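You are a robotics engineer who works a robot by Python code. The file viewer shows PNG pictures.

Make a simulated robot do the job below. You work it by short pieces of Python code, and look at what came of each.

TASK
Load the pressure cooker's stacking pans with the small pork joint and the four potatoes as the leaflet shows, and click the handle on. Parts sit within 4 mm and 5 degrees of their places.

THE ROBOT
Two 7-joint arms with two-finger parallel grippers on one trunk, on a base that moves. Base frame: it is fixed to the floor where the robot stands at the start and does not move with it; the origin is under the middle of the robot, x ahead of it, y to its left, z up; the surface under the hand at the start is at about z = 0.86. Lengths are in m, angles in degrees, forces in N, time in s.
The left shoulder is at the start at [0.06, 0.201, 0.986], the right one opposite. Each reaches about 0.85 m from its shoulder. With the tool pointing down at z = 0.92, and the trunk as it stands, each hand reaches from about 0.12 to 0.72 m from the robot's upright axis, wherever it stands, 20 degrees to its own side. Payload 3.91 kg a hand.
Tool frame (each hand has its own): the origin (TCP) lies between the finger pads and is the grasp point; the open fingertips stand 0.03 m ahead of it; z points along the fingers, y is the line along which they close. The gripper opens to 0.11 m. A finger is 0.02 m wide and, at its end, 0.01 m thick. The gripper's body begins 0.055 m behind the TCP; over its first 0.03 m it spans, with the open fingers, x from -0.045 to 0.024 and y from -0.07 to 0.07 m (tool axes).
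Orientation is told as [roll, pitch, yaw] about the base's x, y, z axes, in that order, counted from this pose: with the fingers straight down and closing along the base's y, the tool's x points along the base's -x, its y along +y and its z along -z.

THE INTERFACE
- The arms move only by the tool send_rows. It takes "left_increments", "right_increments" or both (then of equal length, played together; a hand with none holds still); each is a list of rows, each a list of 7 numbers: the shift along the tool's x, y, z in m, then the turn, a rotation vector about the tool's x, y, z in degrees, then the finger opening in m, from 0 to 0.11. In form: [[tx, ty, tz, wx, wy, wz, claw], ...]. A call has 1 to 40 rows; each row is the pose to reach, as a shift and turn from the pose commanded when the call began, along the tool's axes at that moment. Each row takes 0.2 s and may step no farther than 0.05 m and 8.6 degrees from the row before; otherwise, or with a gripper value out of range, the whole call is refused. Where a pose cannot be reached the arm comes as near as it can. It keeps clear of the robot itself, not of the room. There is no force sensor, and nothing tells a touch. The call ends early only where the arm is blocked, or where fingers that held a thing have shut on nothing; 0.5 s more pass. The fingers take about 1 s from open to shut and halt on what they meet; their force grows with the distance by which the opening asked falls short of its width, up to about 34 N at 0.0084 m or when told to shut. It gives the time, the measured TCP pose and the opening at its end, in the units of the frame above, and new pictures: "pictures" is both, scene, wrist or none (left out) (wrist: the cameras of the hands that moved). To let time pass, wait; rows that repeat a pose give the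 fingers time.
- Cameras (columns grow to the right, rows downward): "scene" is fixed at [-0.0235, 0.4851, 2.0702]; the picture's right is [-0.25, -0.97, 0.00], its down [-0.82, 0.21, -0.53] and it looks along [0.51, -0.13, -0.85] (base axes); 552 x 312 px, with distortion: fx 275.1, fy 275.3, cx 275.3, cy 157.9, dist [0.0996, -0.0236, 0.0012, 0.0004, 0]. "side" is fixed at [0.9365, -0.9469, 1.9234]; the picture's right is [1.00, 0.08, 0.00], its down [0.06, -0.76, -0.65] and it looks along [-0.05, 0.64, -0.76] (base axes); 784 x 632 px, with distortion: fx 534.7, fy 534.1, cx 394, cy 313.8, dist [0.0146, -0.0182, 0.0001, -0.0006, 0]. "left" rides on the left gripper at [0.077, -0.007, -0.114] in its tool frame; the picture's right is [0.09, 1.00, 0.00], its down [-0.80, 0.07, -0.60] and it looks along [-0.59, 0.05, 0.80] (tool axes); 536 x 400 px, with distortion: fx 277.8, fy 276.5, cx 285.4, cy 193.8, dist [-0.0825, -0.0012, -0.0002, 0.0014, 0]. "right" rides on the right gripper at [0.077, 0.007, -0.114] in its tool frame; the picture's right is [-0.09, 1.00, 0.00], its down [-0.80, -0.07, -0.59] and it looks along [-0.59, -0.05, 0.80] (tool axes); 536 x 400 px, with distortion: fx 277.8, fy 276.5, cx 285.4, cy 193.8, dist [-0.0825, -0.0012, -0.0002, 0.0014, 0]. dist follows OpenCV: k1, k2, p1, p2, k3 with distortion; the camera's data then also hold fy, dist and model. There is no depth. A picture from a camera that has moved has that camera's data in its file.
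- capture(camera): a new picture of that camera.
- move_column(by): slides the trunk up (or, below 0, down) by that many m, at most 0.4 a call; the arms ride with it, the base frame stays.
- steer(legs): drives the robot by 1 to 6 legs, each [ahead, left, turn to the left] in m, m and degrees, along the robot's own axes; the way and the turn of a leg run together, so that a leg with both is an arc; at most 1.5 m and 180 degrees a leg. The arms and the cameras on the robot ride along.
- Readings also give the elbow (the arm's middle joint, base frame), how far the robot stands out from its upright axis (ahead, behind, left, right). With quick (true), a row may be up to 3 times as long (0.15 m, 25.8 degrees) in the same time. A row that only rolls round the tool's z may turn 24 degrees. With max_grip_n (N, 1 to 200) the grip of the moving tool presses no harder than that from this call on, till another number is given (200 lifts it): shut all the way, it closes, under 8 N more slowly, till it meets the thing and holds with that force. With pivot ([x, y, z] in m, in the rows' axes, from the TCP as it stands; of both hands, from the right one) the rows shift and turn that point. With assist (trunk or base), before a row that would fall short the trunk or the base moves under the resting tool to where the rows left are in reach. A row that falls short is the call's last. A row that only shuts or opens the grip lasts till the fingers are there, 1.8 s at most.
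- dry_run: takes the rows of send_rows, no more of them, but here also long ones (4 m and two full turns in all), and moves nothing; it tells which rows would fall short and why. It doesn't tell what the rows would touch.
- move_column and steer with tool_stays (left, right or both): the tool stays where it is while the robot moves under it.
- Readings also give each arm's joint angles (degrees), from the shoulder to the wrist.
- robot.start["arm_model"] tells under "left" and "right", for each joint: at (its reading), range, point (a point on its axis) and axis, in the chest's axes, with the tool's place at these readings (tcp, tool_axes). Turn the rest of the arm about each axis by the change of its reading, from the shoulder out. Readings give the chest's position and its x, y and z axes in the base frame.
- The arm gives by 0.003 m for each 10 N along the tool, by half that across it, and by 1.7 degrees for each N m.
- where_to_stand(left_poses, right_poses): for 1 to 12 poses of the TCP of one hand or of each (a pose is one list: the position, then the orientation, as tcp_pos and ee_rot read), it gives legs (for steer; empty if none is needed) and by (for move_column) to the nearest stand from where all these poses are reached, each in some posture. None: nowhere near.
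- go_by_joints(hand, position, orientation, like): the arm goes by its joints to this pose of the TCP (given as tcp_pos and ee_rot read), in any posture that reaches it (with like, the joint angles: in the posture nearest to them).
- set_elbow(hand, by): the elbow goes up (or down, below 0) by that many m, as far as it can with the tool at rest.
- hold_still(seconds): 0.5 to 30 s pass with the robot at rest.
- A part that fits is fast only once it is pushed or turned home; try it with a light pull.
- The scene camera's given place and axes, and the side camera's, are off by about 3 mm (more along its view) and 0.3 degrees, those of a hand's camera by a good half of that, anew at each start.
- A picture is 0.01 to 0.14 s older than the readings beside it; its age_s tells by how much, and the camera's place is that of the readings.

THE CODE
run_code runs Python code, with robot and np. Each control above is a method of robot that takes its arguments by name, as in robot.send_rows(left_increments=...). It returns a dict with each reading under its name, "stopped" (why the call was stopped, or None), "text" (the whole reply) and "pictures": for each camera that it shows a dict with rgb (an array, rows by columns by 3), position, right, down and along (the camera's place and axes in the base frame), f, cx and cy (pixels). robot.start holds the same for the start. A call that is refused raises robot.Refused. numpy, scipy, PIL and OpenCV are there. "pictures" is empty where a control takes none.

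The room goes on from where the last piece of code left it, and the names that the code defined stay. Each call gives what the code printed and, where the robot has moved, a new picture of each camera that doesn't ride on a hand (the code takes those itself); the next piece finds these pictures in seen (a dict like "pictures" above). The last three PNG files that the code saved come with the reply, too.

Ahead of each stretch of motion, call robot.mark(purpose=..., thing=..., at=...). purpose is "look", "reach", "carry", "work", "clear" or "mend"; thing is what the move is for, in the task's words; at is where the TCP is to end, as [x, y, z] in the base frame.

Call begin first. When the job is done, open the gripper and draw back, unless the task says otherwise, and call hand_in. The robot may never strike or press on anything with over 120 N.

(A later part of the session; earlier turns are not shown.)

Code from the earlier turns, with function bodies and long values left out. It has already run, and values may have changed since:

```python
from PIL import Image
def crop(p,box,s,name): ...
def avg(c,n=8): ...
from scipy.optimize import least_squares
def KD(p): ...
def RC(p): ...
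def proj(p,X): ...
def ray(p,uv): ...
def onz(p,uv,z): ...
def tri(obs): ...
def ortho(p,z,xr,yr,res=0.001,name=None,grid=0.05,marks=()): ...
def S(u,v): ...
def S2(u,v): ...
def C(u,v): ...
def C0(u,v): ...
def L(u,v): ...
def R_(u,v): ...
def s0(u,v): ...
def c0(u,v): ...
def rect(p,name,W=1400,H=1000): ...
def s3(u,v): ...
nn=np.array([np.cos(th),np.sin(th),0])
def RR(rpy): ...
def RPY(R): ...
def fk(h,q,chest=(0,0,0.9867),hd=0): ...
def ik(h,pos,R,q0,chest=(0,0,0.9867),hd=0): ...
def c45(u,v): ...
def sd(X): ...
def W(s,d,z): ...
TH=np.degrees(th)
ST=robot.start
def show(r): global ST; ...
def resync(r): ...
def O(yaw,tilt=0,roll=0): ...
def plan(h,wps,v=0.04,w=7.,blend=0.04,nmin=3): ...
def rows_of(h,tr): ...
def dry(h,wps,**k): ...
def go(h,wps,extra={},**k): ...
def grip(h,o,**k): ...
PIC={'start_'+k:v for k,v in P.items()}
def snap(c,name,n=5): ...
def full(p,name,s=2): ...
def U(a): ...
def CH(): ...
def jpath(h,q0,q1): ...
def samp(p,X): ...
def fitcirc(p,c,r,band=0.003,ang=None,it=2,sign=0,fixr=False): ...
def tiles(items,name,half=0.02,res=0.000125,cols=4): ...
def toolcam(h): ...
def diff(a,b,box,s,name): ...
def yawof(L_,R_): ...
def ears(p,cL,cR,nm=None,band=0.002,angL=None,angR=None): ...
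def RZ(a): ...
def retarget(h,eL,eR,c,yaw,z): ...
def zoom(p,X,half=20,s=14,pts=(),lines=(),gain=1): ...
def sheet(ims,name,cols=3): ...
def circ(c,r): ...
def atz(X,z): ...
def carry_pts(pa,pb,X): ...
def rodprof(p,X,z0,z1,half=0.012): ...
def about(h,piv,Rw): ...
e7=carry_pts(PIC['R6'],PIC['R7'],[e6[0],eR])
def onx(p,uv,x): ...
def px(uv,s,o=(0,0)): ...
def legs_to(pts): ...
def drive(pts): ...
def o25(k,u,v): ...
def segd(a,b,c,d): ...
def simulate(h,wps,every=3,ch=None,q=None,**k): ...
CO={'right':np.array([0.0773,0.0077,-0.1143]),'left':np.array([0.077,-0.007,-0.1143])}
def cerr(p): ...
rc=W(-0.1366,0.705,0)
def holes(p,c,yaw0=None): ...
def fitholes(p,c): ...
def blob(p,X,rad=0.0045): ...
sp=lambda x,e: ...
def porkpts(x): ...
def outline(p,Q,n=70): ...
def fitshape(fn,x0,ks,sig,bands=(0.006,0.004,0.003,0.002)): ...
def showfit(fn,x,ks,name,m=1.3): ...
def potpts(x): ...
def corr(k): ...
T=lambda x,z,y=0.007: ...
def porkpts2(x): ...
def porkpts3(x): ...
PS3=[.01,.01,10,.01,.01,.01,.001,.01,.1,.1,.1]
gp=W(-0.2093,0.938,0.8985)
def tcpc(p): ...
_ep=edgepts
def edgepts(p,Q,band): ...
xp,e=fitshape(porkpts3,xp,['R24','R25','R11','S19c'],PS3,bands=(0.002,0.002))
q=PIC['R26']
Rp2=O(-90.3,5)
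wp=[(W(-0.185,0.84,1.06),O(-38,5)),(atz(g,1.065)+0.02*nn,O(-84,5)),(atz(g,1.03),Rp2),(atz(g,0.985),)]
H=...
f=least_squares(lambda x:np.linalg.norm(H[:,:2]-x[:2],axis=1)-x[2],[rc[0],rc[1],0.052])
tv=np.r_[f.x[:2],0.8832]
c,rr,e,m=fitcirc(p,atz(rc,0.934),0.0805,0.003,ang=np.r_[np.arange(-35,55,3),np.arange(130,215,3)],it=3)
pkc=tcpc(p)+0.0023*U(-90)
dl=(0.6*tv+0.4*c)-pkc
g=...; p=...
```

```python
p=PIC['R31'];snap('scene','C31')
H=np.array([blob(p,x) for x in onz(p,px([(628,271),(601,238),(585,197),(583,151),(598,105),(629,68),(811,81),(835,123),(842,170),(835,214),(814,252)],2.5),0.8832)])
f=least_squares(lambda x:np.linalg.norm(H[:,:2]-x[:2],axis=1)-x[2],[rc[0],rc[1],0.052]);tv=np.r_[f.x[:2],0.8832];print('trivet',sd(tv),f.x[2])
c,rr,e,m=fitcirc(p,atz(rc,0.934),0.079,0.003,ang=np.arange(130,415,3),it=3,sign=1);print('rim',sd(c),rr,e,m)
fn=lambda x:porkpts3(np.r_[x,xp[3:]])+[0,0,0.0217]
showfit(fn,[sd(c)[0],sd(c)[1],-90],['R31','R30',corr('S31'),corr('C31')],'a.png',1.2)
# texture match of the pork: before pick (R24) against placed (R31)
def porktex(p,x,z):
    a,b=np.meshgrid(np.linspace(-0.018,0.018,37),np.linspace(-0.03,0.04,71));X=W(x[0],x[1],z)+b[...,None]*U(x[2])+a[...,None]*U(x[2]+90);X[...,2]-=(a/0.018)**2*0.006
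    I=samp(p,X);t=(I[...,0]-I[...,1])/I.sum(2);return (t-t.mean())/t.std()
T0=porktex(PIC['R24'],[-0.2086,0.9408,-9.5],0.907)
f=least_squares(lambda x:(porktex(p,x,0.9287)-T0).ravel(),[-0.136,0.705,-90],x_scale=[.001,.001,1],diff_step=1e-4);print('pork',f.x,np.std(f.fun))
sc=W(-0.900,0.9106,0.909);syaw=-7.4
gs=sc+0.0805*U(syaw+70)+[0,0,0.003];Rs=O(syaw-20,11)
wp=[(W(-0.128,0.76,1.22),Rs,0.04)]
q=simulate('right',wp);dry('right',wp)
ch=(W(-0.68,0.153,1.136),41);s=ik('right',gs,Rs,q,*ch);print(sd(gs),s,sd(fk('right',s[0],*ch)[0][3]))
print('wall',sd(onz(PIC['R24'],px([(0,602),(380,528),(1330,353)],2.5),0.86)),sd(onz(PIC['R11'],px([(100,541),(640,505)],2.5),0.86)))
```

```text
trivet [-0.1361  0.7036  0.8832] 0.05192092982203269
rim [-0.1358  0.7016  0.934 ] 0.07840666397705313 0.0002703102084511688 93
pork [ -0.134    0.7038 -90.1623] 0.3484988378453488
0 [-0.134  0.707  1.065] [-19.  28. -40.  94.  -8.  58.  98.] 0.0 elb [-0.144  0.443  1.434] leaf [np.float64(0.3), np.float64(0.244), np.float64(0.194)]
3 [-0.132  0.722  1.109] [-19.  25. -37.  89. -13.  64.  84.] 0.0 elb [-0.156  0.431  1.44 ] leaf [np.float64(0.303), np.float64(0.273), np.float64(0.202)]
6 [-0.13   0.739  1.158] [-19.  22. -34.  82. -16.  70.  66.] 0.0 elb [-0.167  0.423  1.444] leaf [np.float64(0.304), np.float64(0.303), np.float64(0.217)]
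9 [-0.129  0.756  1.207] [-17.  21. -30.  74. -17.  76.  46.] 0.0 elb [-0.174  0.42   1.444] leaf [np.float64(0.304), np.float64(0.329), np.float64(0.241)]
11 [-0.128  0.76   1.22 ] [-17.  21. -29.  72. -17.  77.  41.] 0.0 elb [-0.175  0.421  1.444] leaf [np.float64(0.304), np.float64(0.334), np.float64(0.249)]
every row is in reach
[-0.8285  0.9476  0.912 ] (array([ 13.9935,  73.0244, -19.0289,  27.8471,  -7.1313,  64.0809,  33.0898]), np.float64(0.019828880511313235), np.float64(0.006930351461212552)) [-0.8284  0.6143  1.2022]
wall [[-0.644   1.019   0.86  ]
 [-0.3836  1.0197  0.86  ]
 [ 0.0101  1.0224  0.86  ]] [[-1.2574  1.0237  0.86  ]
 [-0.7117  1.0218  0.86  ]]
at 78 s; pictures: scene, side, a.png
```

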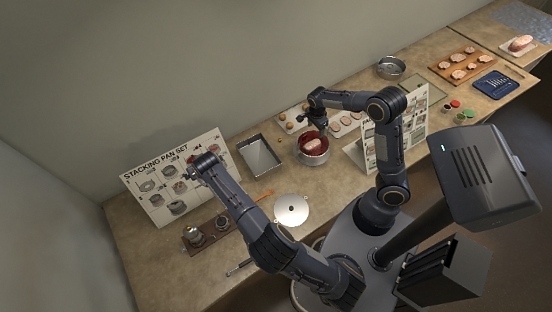

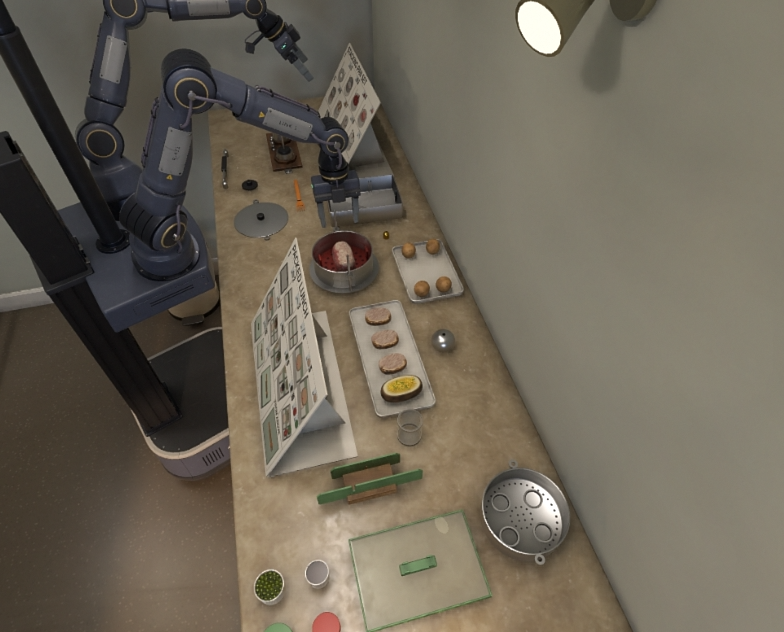

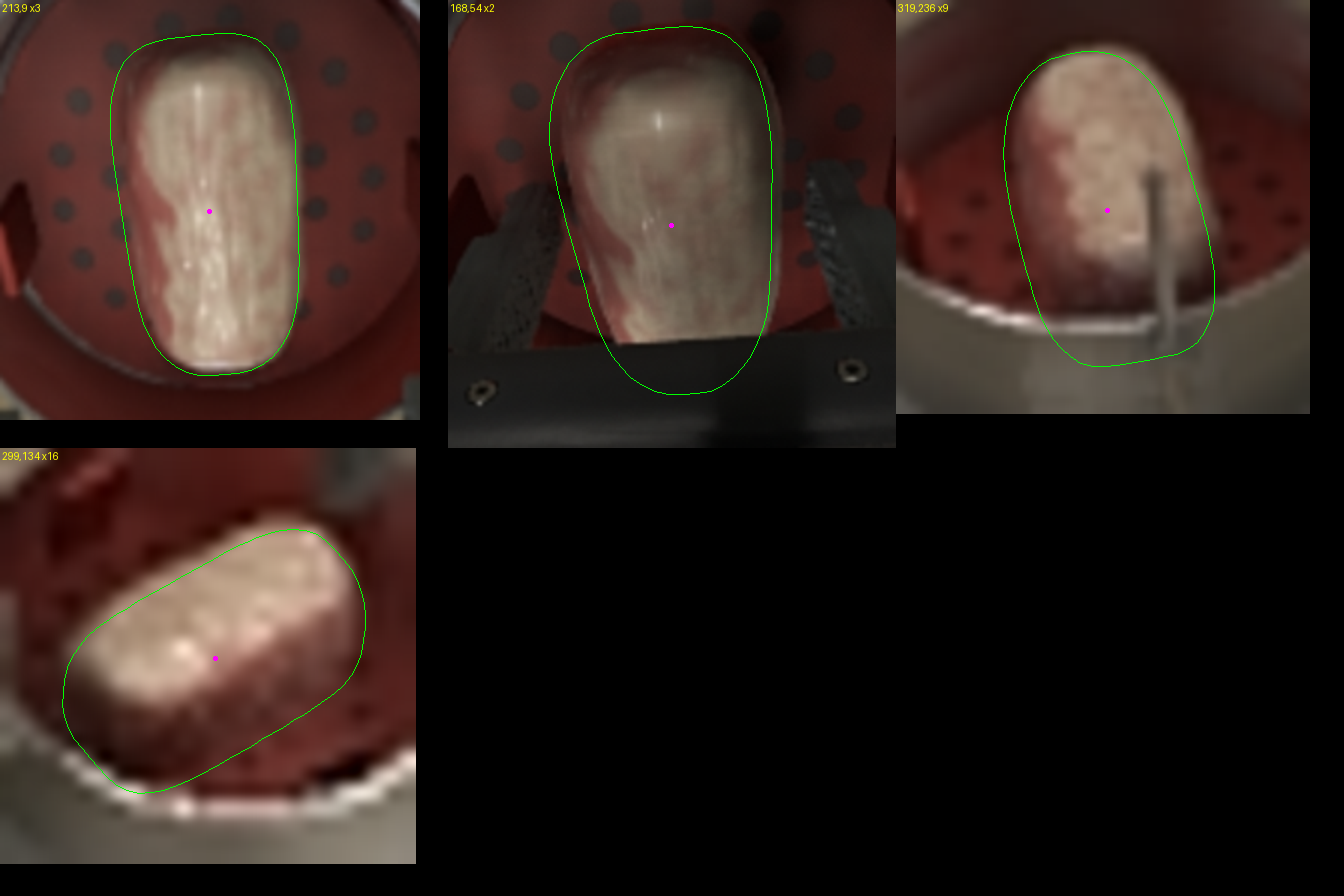

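```python
go('right',[(W(-0.136,0.70,1.11),O(syaw-20,2),0.072)])
p=snap('right','R32');full(p,'a.png',2.5);snap('side','S32');snap('scene','C32')
eL,eR=ears(p,atz(e7[0],0.934),atz(e7[1],0.934),band=0.003);pcn=(eL+eR)/2
c,s_,n=fitholes(p,atz(rc,0.8832));print('trivet',sd(c),s_,n)
c,rr,e,m=fitcirc(p,atz(rc,0.871),0.096,0.004,ang=np.r_[np.arange(70,230,3)],it=3);print('plate',sd(c),rr,e,m)
f=least_squares(lambda x:(porktex(p,x,0.9287)-T0).ravel(),[-0.136,0.705,-90],x_scale=[.001,.001,1],diff_step=1e-4);print('pork',f.x,np.std(f.fun))
Q=fn([sd(pcn)[0],sd(pcn)[1],-90]);Y,_=outline(p,Q)
zoom(p,Q.mean(0),70,8,[Q.mean(0)],[onz(p,np.vstack([Y,Y[:1]]),0.5)],1.6).save('b.png')
c,rr,e,m=fitcirc(PIC['R31'],atz(e7[1],0.934),0.009,0.003,it=3,sign=-1);print('R31 ear',sd(c),rr,e,m)
```

```text
stopped None t 80.6 chest [0.1402, 0.0663, 1.1358] base [0.1348, 0.067, 40.9]
  left sd [0.4048 0.7052 1.1999] [0.4, -32.9, 19.0] open 0.11 err mm [ 0.2  0.1 -0.4] q [-3.8, 35.6, 11.3, 65.0, -23.0, 52.6, -6.5] elb [0.376 0.28  1.399]
  right sd [-0.1352  0.6989  1.1091] [-0.2, -2.1, -8.1] open 0.0721 err mm [-1.3  0.4 -0.9] q [-11.3, 18.5, -27.0, 93.3, -13.9, 64.0, 40.4] elb [-0.193  0.413  1.446]
  ear [-0.0465  0.7047  0.934 ] 0.0092 0.00016 54
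  ear [-0.2275  0.7044  0.934 ] 0.0091 0.00029 50
  centre [-0.137   0.7045  0.934 ] span 0.18095465949185013 yaw -0.09831543148362984
trivet [-0.1397  0.7134  0.8832] 1.1155 15
plate [-0.1366  0.7047  0.871 ] 0.09615093501109617 0.00043775802416019804 33
pork [ -0.1352   0.7066 -90.3954] 0.3883560802020533
R31 ear [-0.2269  0.7012  0.934 ] 0.008822146675423102 0.00027846430491160375 52
at 81 s; pictures: scene, side, a.png, b.png
```

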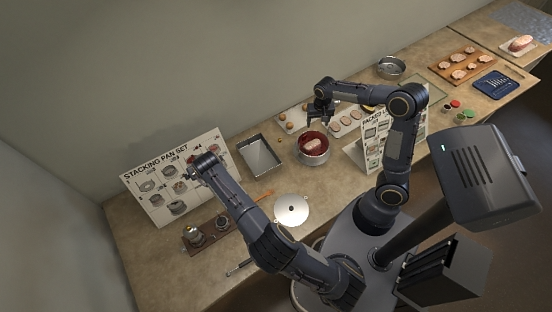

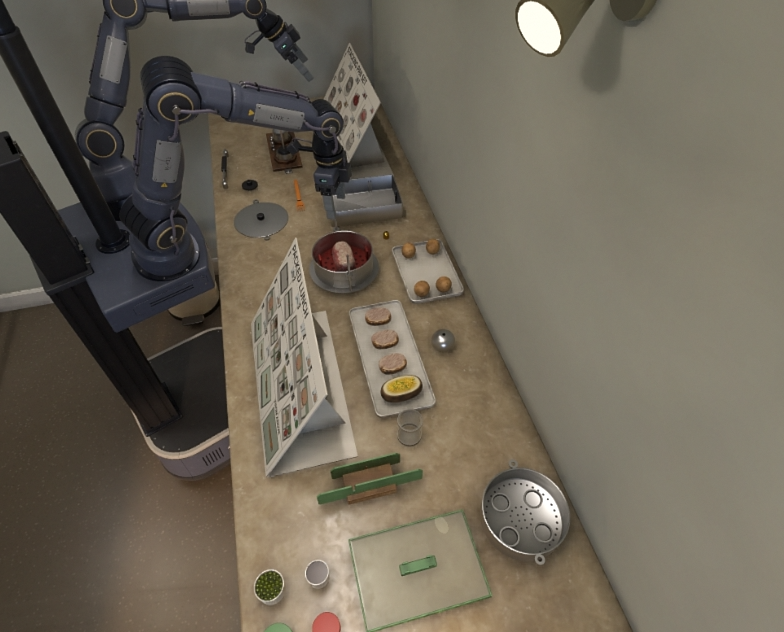

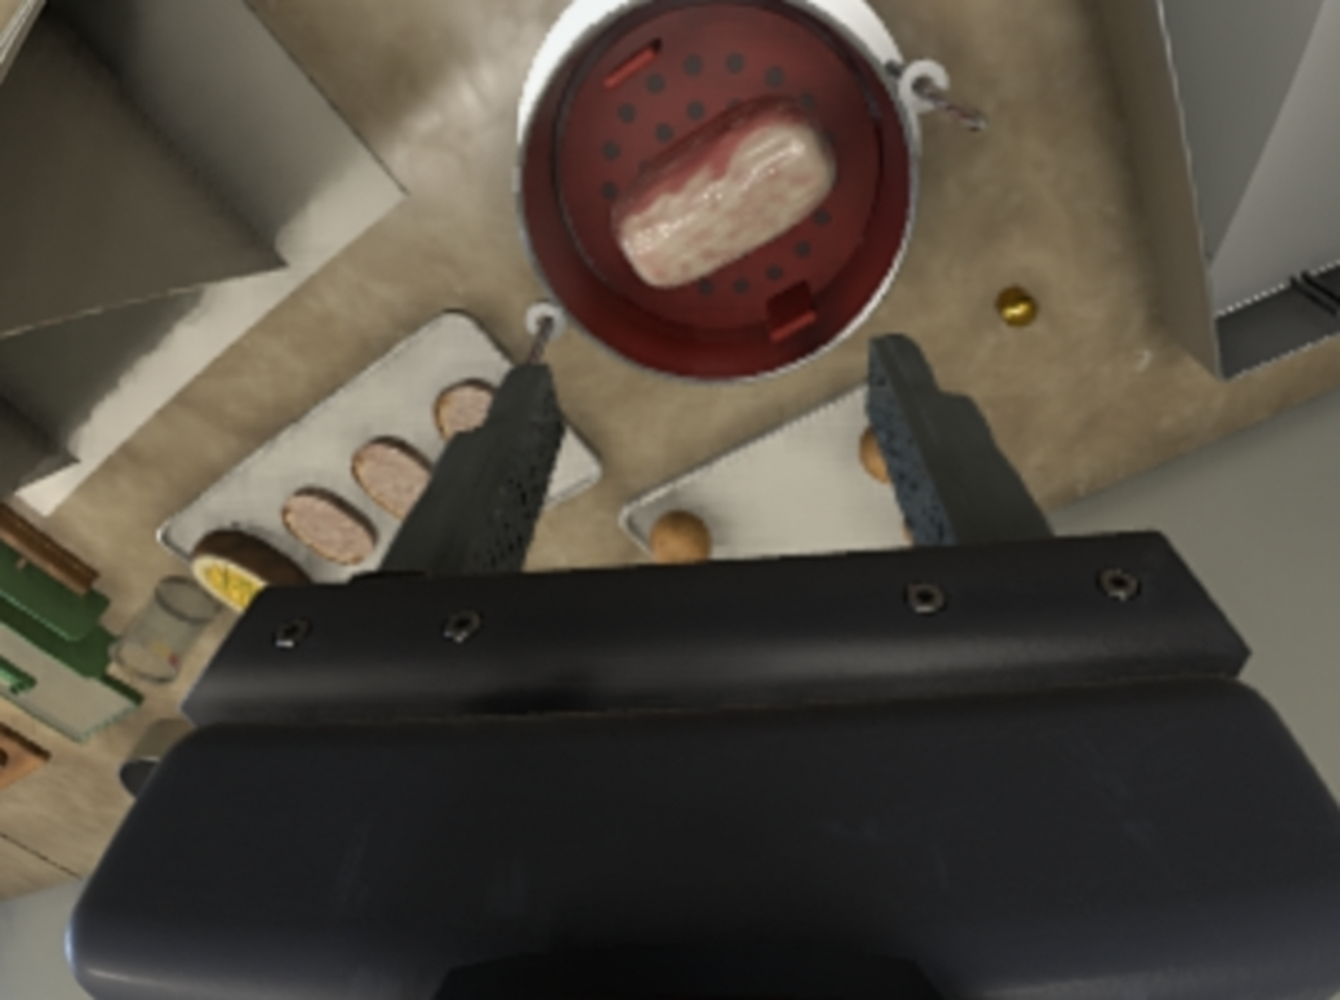

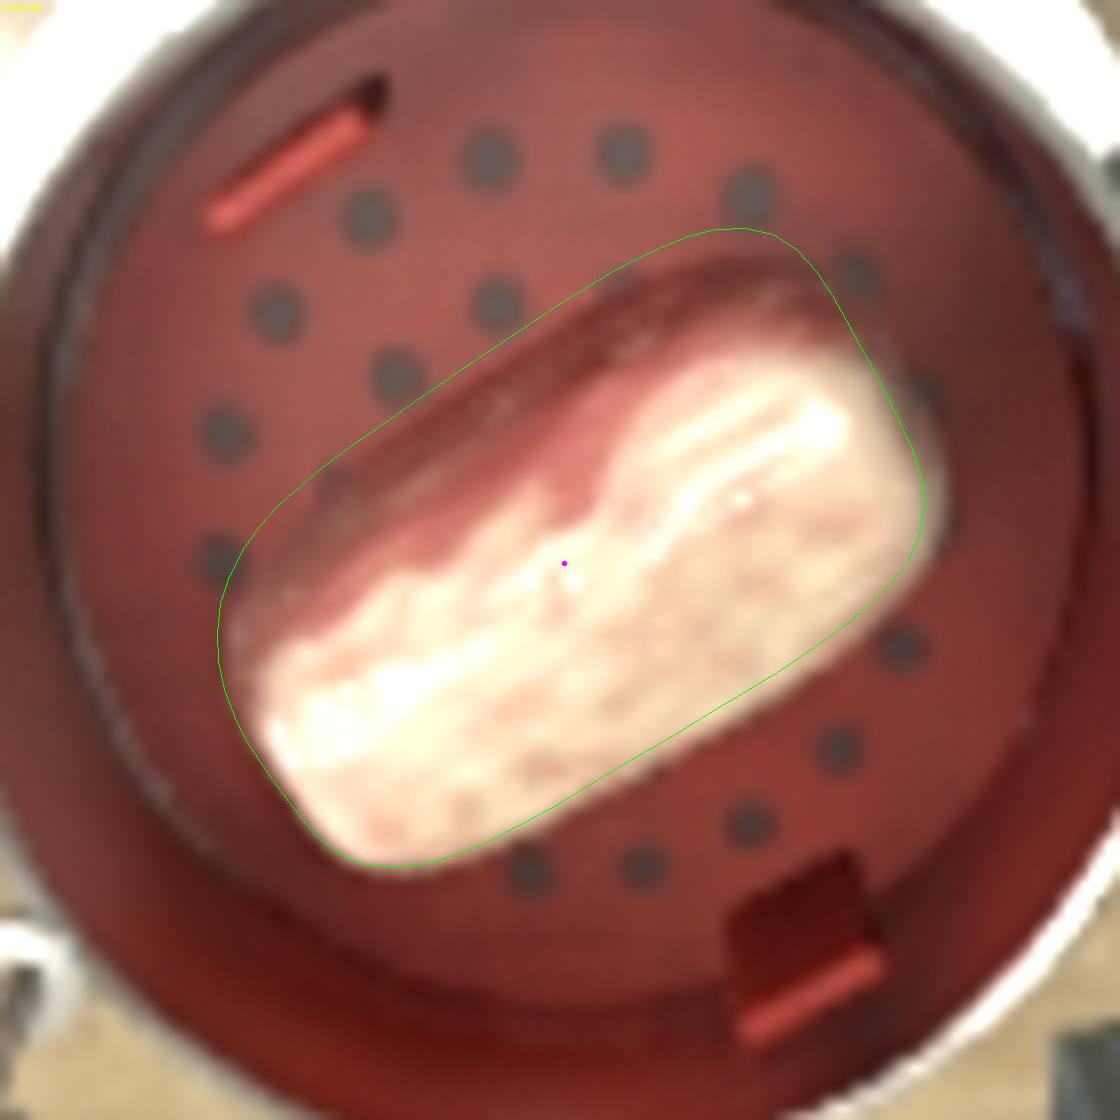

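```python
robot.mark(purpose='reach',thing='upper stacking pan',at=gs.tolist())
go('right',[(W(-0.128,0.77,1.22),Rs,0.04)],extra=dict(max_grip_n=200))
r=drive([(-0.2,-0.015),(-0.68,0.153)])
p=snap('right','R33');full(p,'a.png',2)
wp=[(gs+[0,0,0.16]-0.035*nn,Rs),(gs+[0,0,0.06],)]
simulate('right',wp+[(gs,)]);d_=dry('right',wp+[(gs,)])
if r['stopped'] is None and 'every row' in d_['text']:
    go('right',wp)
    p=snap('right','R34');full(p,'b.png',2.5)
    es=ears(p,sc+0.0905*U(syaw+90),sc-0.0905*U(syaw+90),'c.png',band=0.003);print(sd(cerr(p)))
```

```text
stopped None t 83.3 chest [0.1403, 0.0665, 1.1358] base [0.1348, 0.067, 40.9]
  left sd [0.4049 0.7053 1.1999] [0.4, -32.9, 19.0] open 0.11 err mm [ 0.2  0.2 -0.4] q [-3.8, 35.5, 11.3, 65.1, -23.0, 52.5, -6.5] elb [0.376 0.28  1.399]
  right sd [-0.1266  0.7693  1.2209] [-0.3, -10.9, -8.2] open 0.039 err mm [-1.1  1.1  0.9] q [-13.9, 22.7, -26.4, 69.2, -17.0, 78.4, 40.1] elb [-0.171  0.427  1.441]
[[-0.23389048114944397, -0.14254258754106036, 0], [-0.022081821851886497, -0.5080712480978445, 0]]
stopped None t 87.9 chest [0.3726, -0.5916, 1.1361] base [0.371, -0.5949, 41.3]
  left sd [-0.2913  0.7107  1.2012] [0.4, -32.9, 19.1] open 0.11 err mm [0. 0. 0.] q [-3.8, 35.5, 11.3, 65.1, -23.0, 52.5, -6.5] elb [-0.325  0.288  1.398]
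  right sd [-0.8227  0.7748  1.218 ] [-0.2, -10.9, -8.0] open 0.039 err mm [0. 0. 0.] q [-13.9, 22.7, -26.4, 69.2, -17.0, 78.4, 40.2] elb [-0.87   0.433  1.44 ]
base sd [-0.681   0.1583  1.1361]
0 [-0.823  0.782  1.21 ] [-13.  24. -26.  69. -16.  77.  40.] 0.0 elb [-0.867  0.443  1.437] leaf [np.float64(0.308), np.float64(0.327), np.float64(0.252)]
3 [-0.826  0.851  1.137] [ -3.  38. -24.  59. -11.  71.  36.] 0.0 elb [-0.844  0.511  1.391] leaf [np.float64(0.271), np.float64(0.283), np.float64(0.296)]
6 [-0.828  0.919  1.05 ] [  6.  55. -22.  42.  -7.  70.  33.] 0.0 elb [-0.831  0.579  1.31 ] leaf [np.float64(0.211), np.float64(0.223), np.float64(0.342)]
9 [-0.829  0.948  0.942] [ 12.  68. -21.  32.  -6.  65.  33.] 0.0 elb [-0.827  0.614  1.23 ] leaf [np.float64(0.162), np.float64(0.17), np.float64(0.351)]
11 [-0.829  0.948  0.912] [ 13.  71. -21.  32.  -6.  62.  33.] 0.0 elb [-0.827  0.618  1.214] leaf [np.float64(0.154), np.float64(0.161), np.float64(0.351)]
every row is in reach
stopped None t 90.3 chest [0.3745, -0.5923, 1.1354] base [0.3708, -0.5948, 41.3]
  left sd [-0.2934  0.7095  1.201 ] [0.4, -32.9, 19.1] open 0.11 err mm [-0.4 -2.4 -0.2] q [-3.8, 35.4, 11.3, 65.3, -23.0, 52.5, -6.4] elb [-0.321  0.286  1.4  ]
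  right sd [-0.8297  0.9477  0.971 ] [-0.2, -10.8, -8.1] open 0.039 err mm [ 0.4 -1.1 -1. ] q [11.3, 66.2, -21.1, 31.1, -5.8, 68.2, 32.1] elb [-0.829  0.607  1.241]
  ear [-0.8116  0.9229  0.909 ] 0.0091 0.00019 60
  ear [-0.9905  0.8986  0.909 ] 0.0076 0.00062 47
  centre [-0.9011  0.9107  0.909 ] span 0.18060923650180652 yaw -7.737489012669725
[-0.002  0.     0.001]
at 90 s; pictures: scene, side, a.png, b.png, c.png
```

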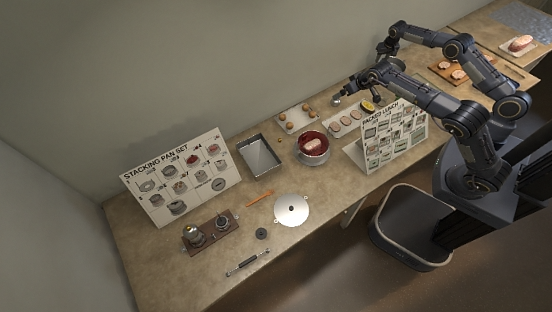

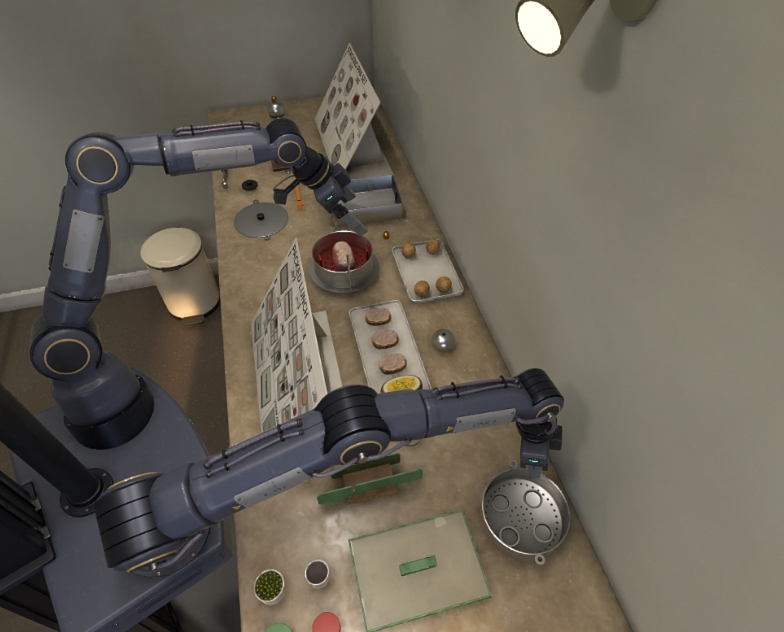

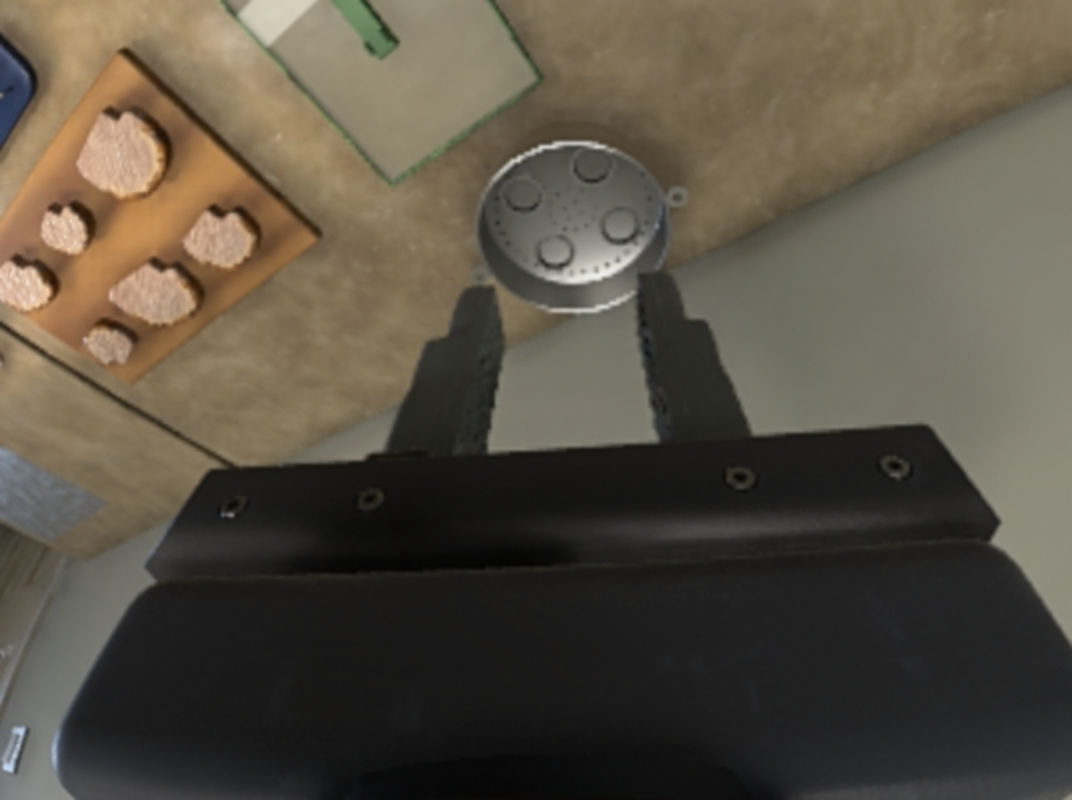

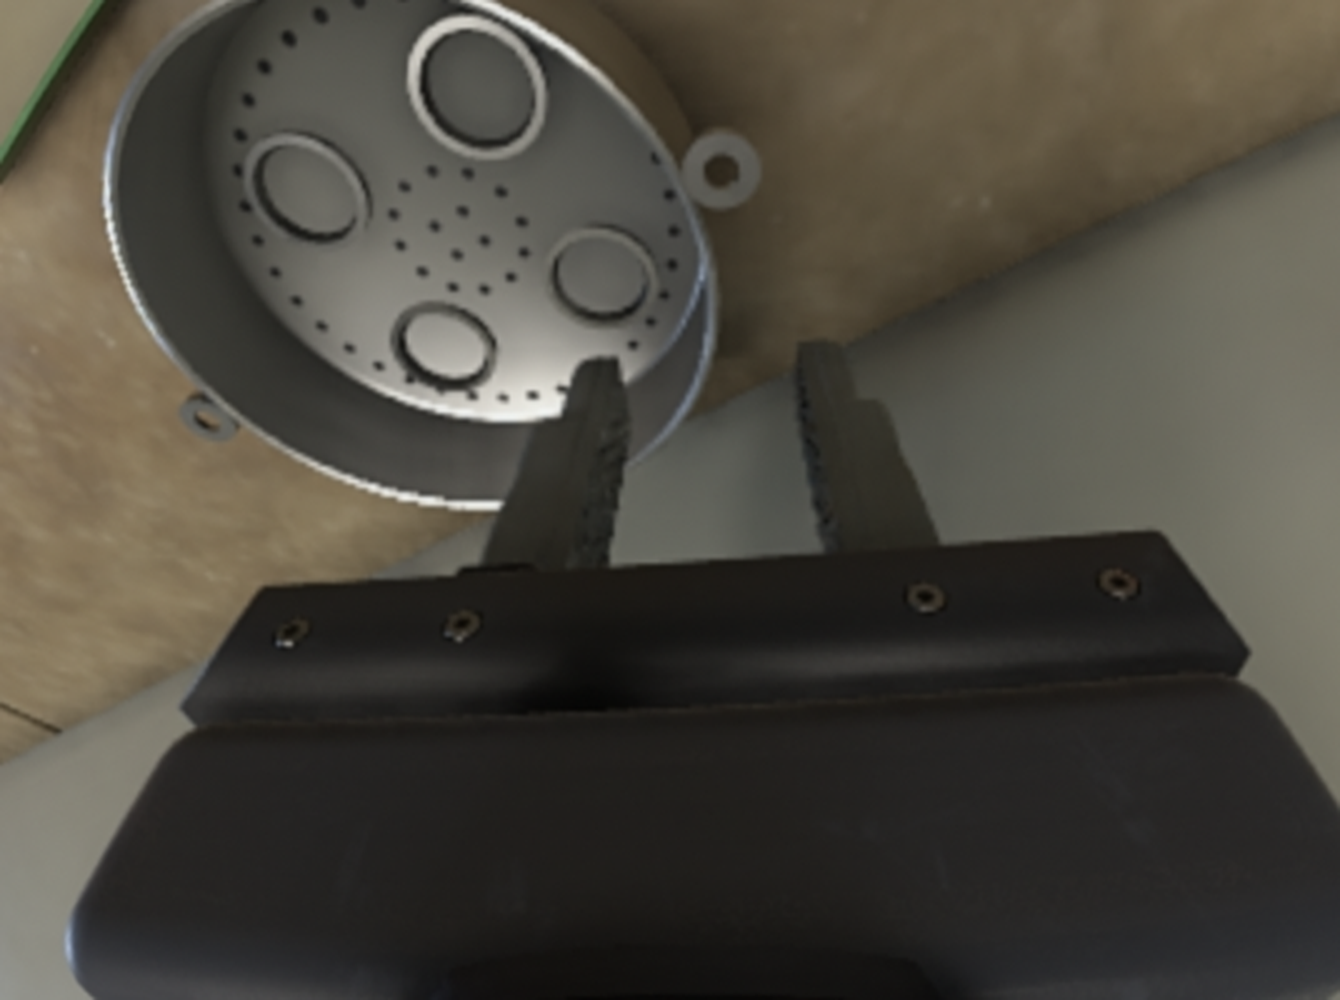

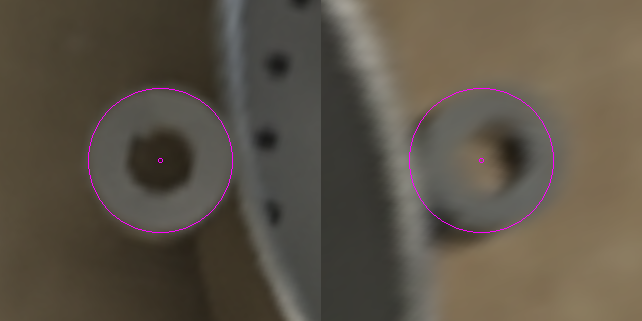

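```python
sc=W(-0.9015,0.9107,0.9095);syaw=-7.6
Rs=O(syaw-20,11)
gs=sc+0.0805*U(syaw+70)-0.003*U(syaw-20)+[0,0,0.002]-cerr(PIC['R34'])*[1,1,0]
go('right',[(gs+[0,0,0.045],Rs),(gs,)],v=0.02,blend=0.01)
p=snap('right','R35');full(p,'a.png',2)
grip('right',0.0,max_grip_n=200)
p=snap('right','R36');full(p,'b.png',2)
if ST['right_opening']>0.0015 and ST['right_opening']<0.006:
    robot.mark(purpose='carry',thing='upper stacking pan',at=(rc+0.0805*U(70)+[0,0,0.986]).tolist())
    go('right',[(gs+[0,0,0.03],),(gs+[0,0,0.09]-0.025*nn,)],v=0.025,blend=0.02)
    p=snap('right','R37');full(p,'c.png',2)
```

```text
stopped None t 92.0 chest [0.3745, -0.5922, 1.1354] base [0.3708, -0.5948, 41.3]
  left sd [-0.2933  0.7097  1.201 ] [0.4, -32.9, 19.1] open 0.11 err mm [-0.3 -2.3 -0.2] q [-3.8, 35.4, 11.3, 65.2, -23.0, 52.5, -6.4] elb [-0.321  0.286  1.4  ]
  right sd [-0.8282  0.9463  0.9117] [0.2, -10.8, -8.7] open 0.039 err mm [ 1.4 -1.   0.2] q [12.7, 70.5, -20.8, 33.4, -5.4, 61.3, 33.4] elb [-0.827  0.613  1.215]
stopped None t 92.7 chest [0.3745, -0.5922, 1.1354] base [0.3708, -0.5948, 41.3]
  left sd [-0.2933  0.7097  1.2009] [0.4, -32.9, 19.1] open 0.11 err mm [-0.3 -2.2 -0.3] q [-3.8, 35.4, 11.3, 65.2, -23.0, 52.5, -6.4] elb [-0.321  0.286  1.4  ]
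  right sd [-0.8285  0.9465  0.9117] [0.1, -10.7, -8.7] open 0.0033 err mm [ 1.7 -1.2  0.2] q [12.8, 70.6, -20.8, 33.1, -5.4, 61.5, 33.3] elb [-0.827  0.613  1.215]
stopped None t 94.3 chest [0.3744, -0.5923, 1.1353] base [0.3708, -0.5948, 41.3]
  left sd [-0.2933  0.7097  1.201 ] [0.4, -32.9, 19.1] open 0.11 err mm [-0.3 -2.3 -0.2] q [-3.8, 35.4, 11.4, 65.2, -23.0, 52.5, -6.4] elb [-0.326  0.289  1.398]
  right sd [-0.8267  0.9215  1.002 ] [0.0, -10.9, -8.7] open 0.0035 err mm [1.2 0.5 0.5] q [7.2, 57.3, -22.1, 44.8, -6.8, 63.9, 33.8] elb [-0.828  0.584  1.296]
at 94 s; pictures: scene, side, a.png, b.png, c.png
```

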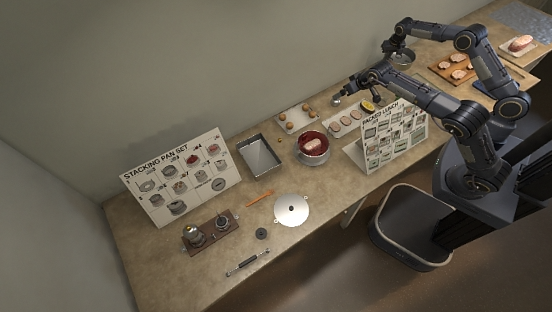

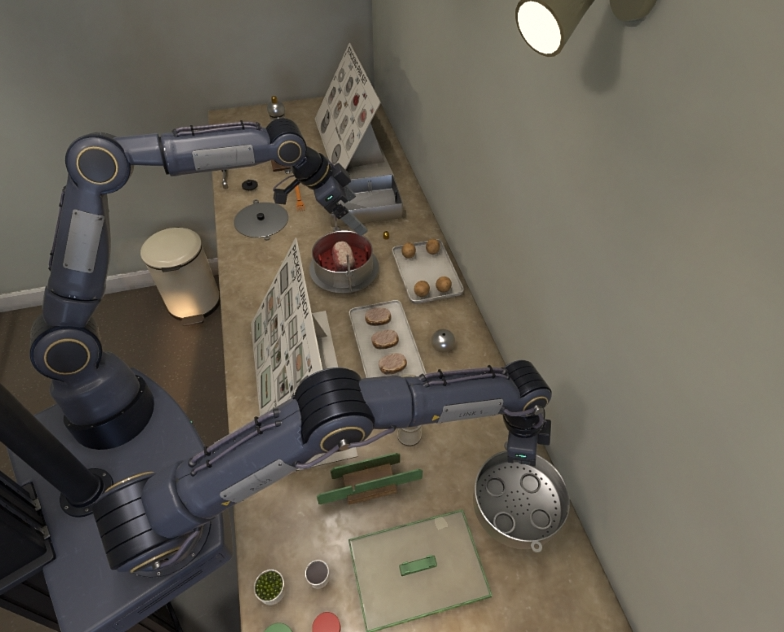

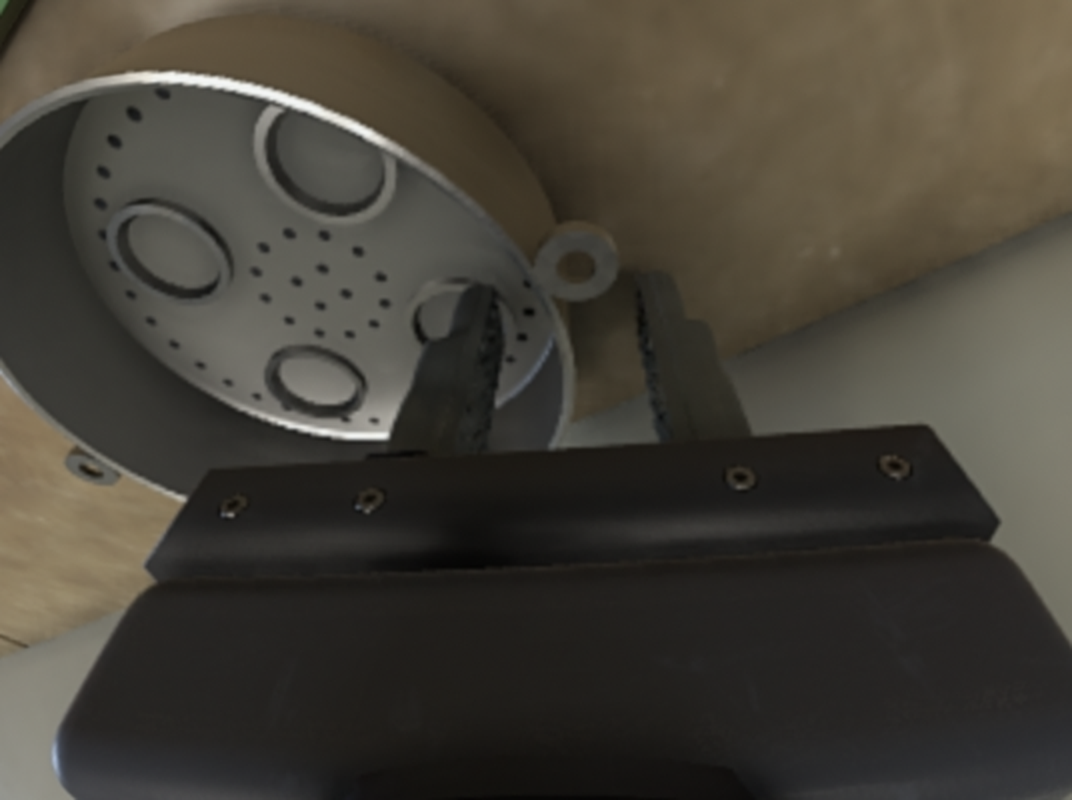

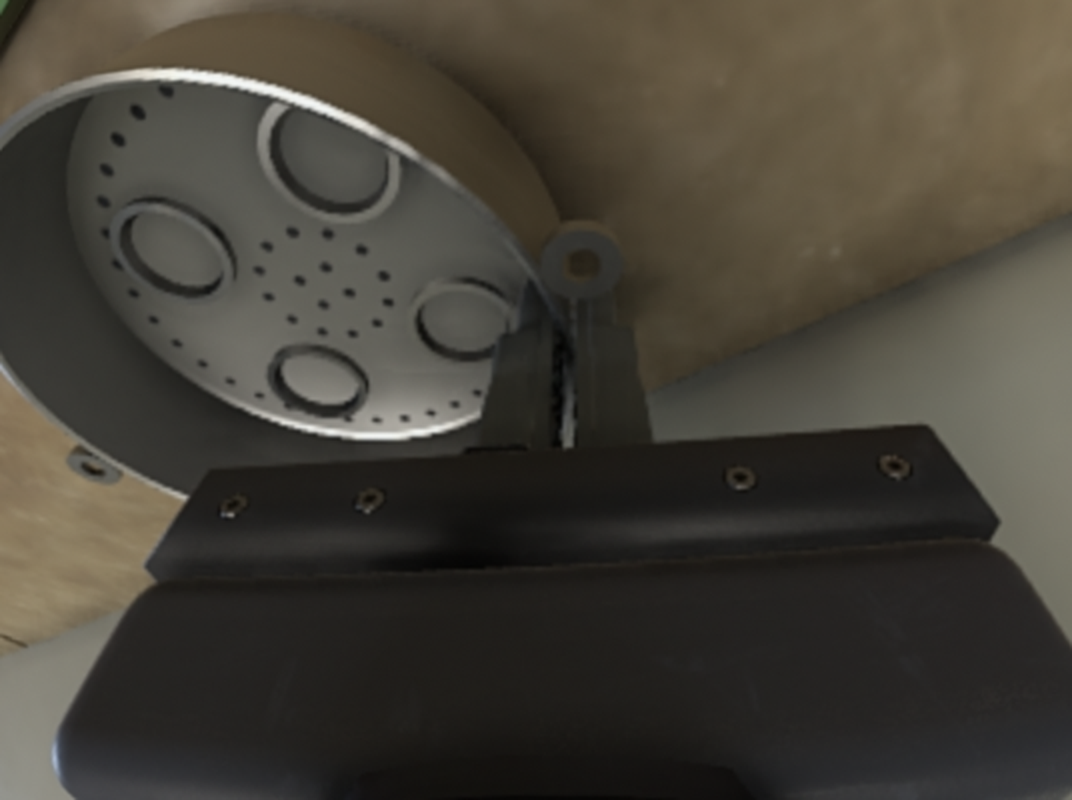

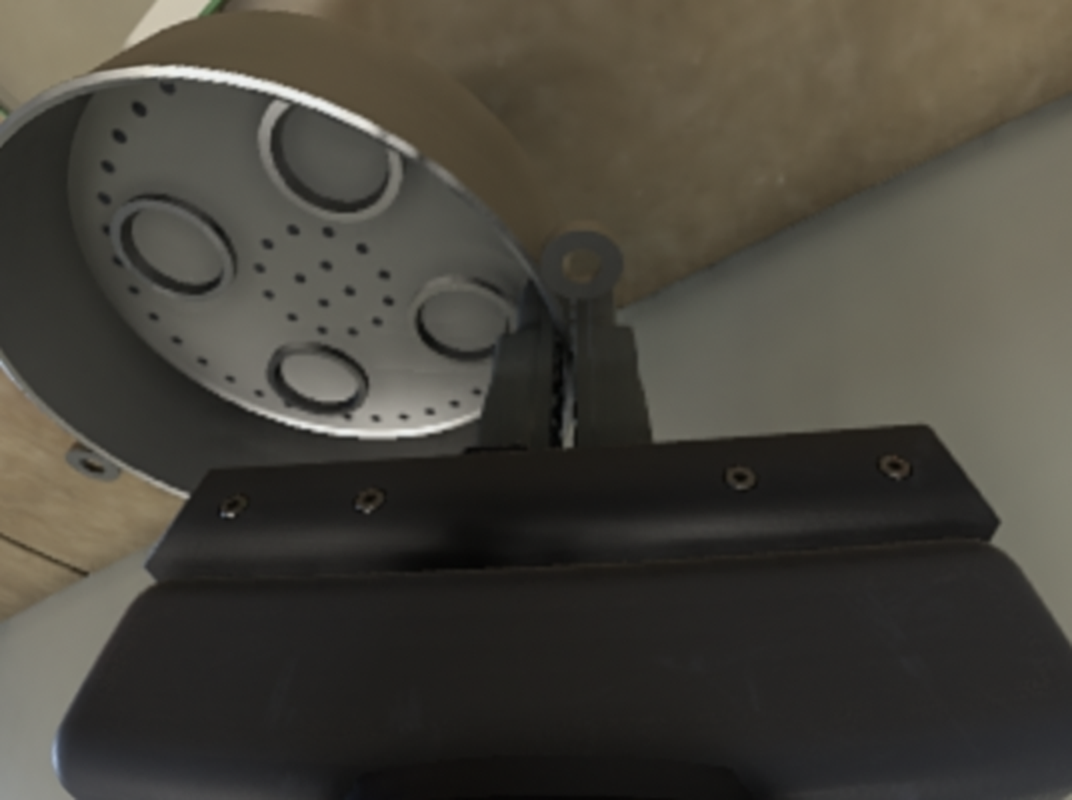

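```python
wp=[(W(-0.805,0.85,1.16),),(W(-0.761,0.737,1.235),O(-20,11))]
dry('right',wp);go('right',wp)
r=drive([(-0.2,-0.015),(0.02,0.153)])
full(snap('right','R38'),'a.png',2)
g=rc+0.0805*U(70)-0.003*U(-20)
if r['stopped'] is None:
    go('right',[(atz(g,1.12),O(-20,11)),(atz(g,1.07),)])
    full(snap('right','R39'),'b.png',2.5);crop(snap('side','S39'),(290,170,400,300),8,'c.png');snap('scene','C39')
```

```text
every row is in reach
stopped None t 96.6 chest [0.3744, -0.5917, 1.1352] base [0.3709, -0.5948, 41.3]
  left sd [-0.293   0.7097  1.2008] [0.4, -32.9, 19.1] open 0.11 err mm [-0.4 -2.  -0.4] q [-3.8, 35.6, 11.3, 65.0, -23.0, 52.6, -6.5] elb [-0.326  0.287  1.398]
  right sd [-0.7627  0.7365  1.2366] [0.2, -11.0, -1.1] open 0.0035 err mm [ 0.1 -1.8  1.6] q [-23.1, 19.7, -24.4, 74.0, -19.5, 79.8, 43.5] elb [-0.871  0.409  1.45 ]
[[0.024535733625796346, 0.5121067338095697, 0], [0.23861902217263517, 0.14030310850931085, 0]]
stopped None t 101.7 chest [0.1453, 0.0695, 1.1353] base [0.145, 0.0711, 41.1]
  left sd [0.4061 0.7111 1.201 ] [0.3, -33.0, 19.0] open 0.11 err mm [0. 0. 0.] q [-3.8, 35.5, 11.3, 65.1, -23.0, 52.5, -6.5] elb [0.375 0.287 1.396]
  right sd [-0.0624  0.7385  1.2367] [0.2, -11.0, -1.2] open 0.0035 err mm [0. 0. 0.] q [-23.1, 19.7, -24.4, 74.0, -19.4, 79.8, 43.5] elb [-0.169  0.41   1.452]
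base sd [0.0181 0.16   1.1353]
stopped None t 103.5 chest [0.1455, 0.0696, 1.1353] base [0.145, 0.071, 41.1]
  left sd [0.4061 0.7113 1.2008] [0.3, -33.0, 19.0] open 0.11 err mm [ 0.1  0.1 -0.2] q [-3.8, 35.5, 11.3, 65.1, -23.0, 52.5, -6.5] elb [0.375 0.285 1.398]
  right sd [-0.0607  0.7295  1.0706] [0.2, -11.0, -1.2] open 0.0035 err mm [ 0.  -0.8  0.6] q [-17.7, 26.5, -25.3, 95.9, -19.9, 50.5, 48.1] elb [-0.15   0.443  1.437]
at 104 s; pictures: scene, side, a.png, b.png, c.png
```

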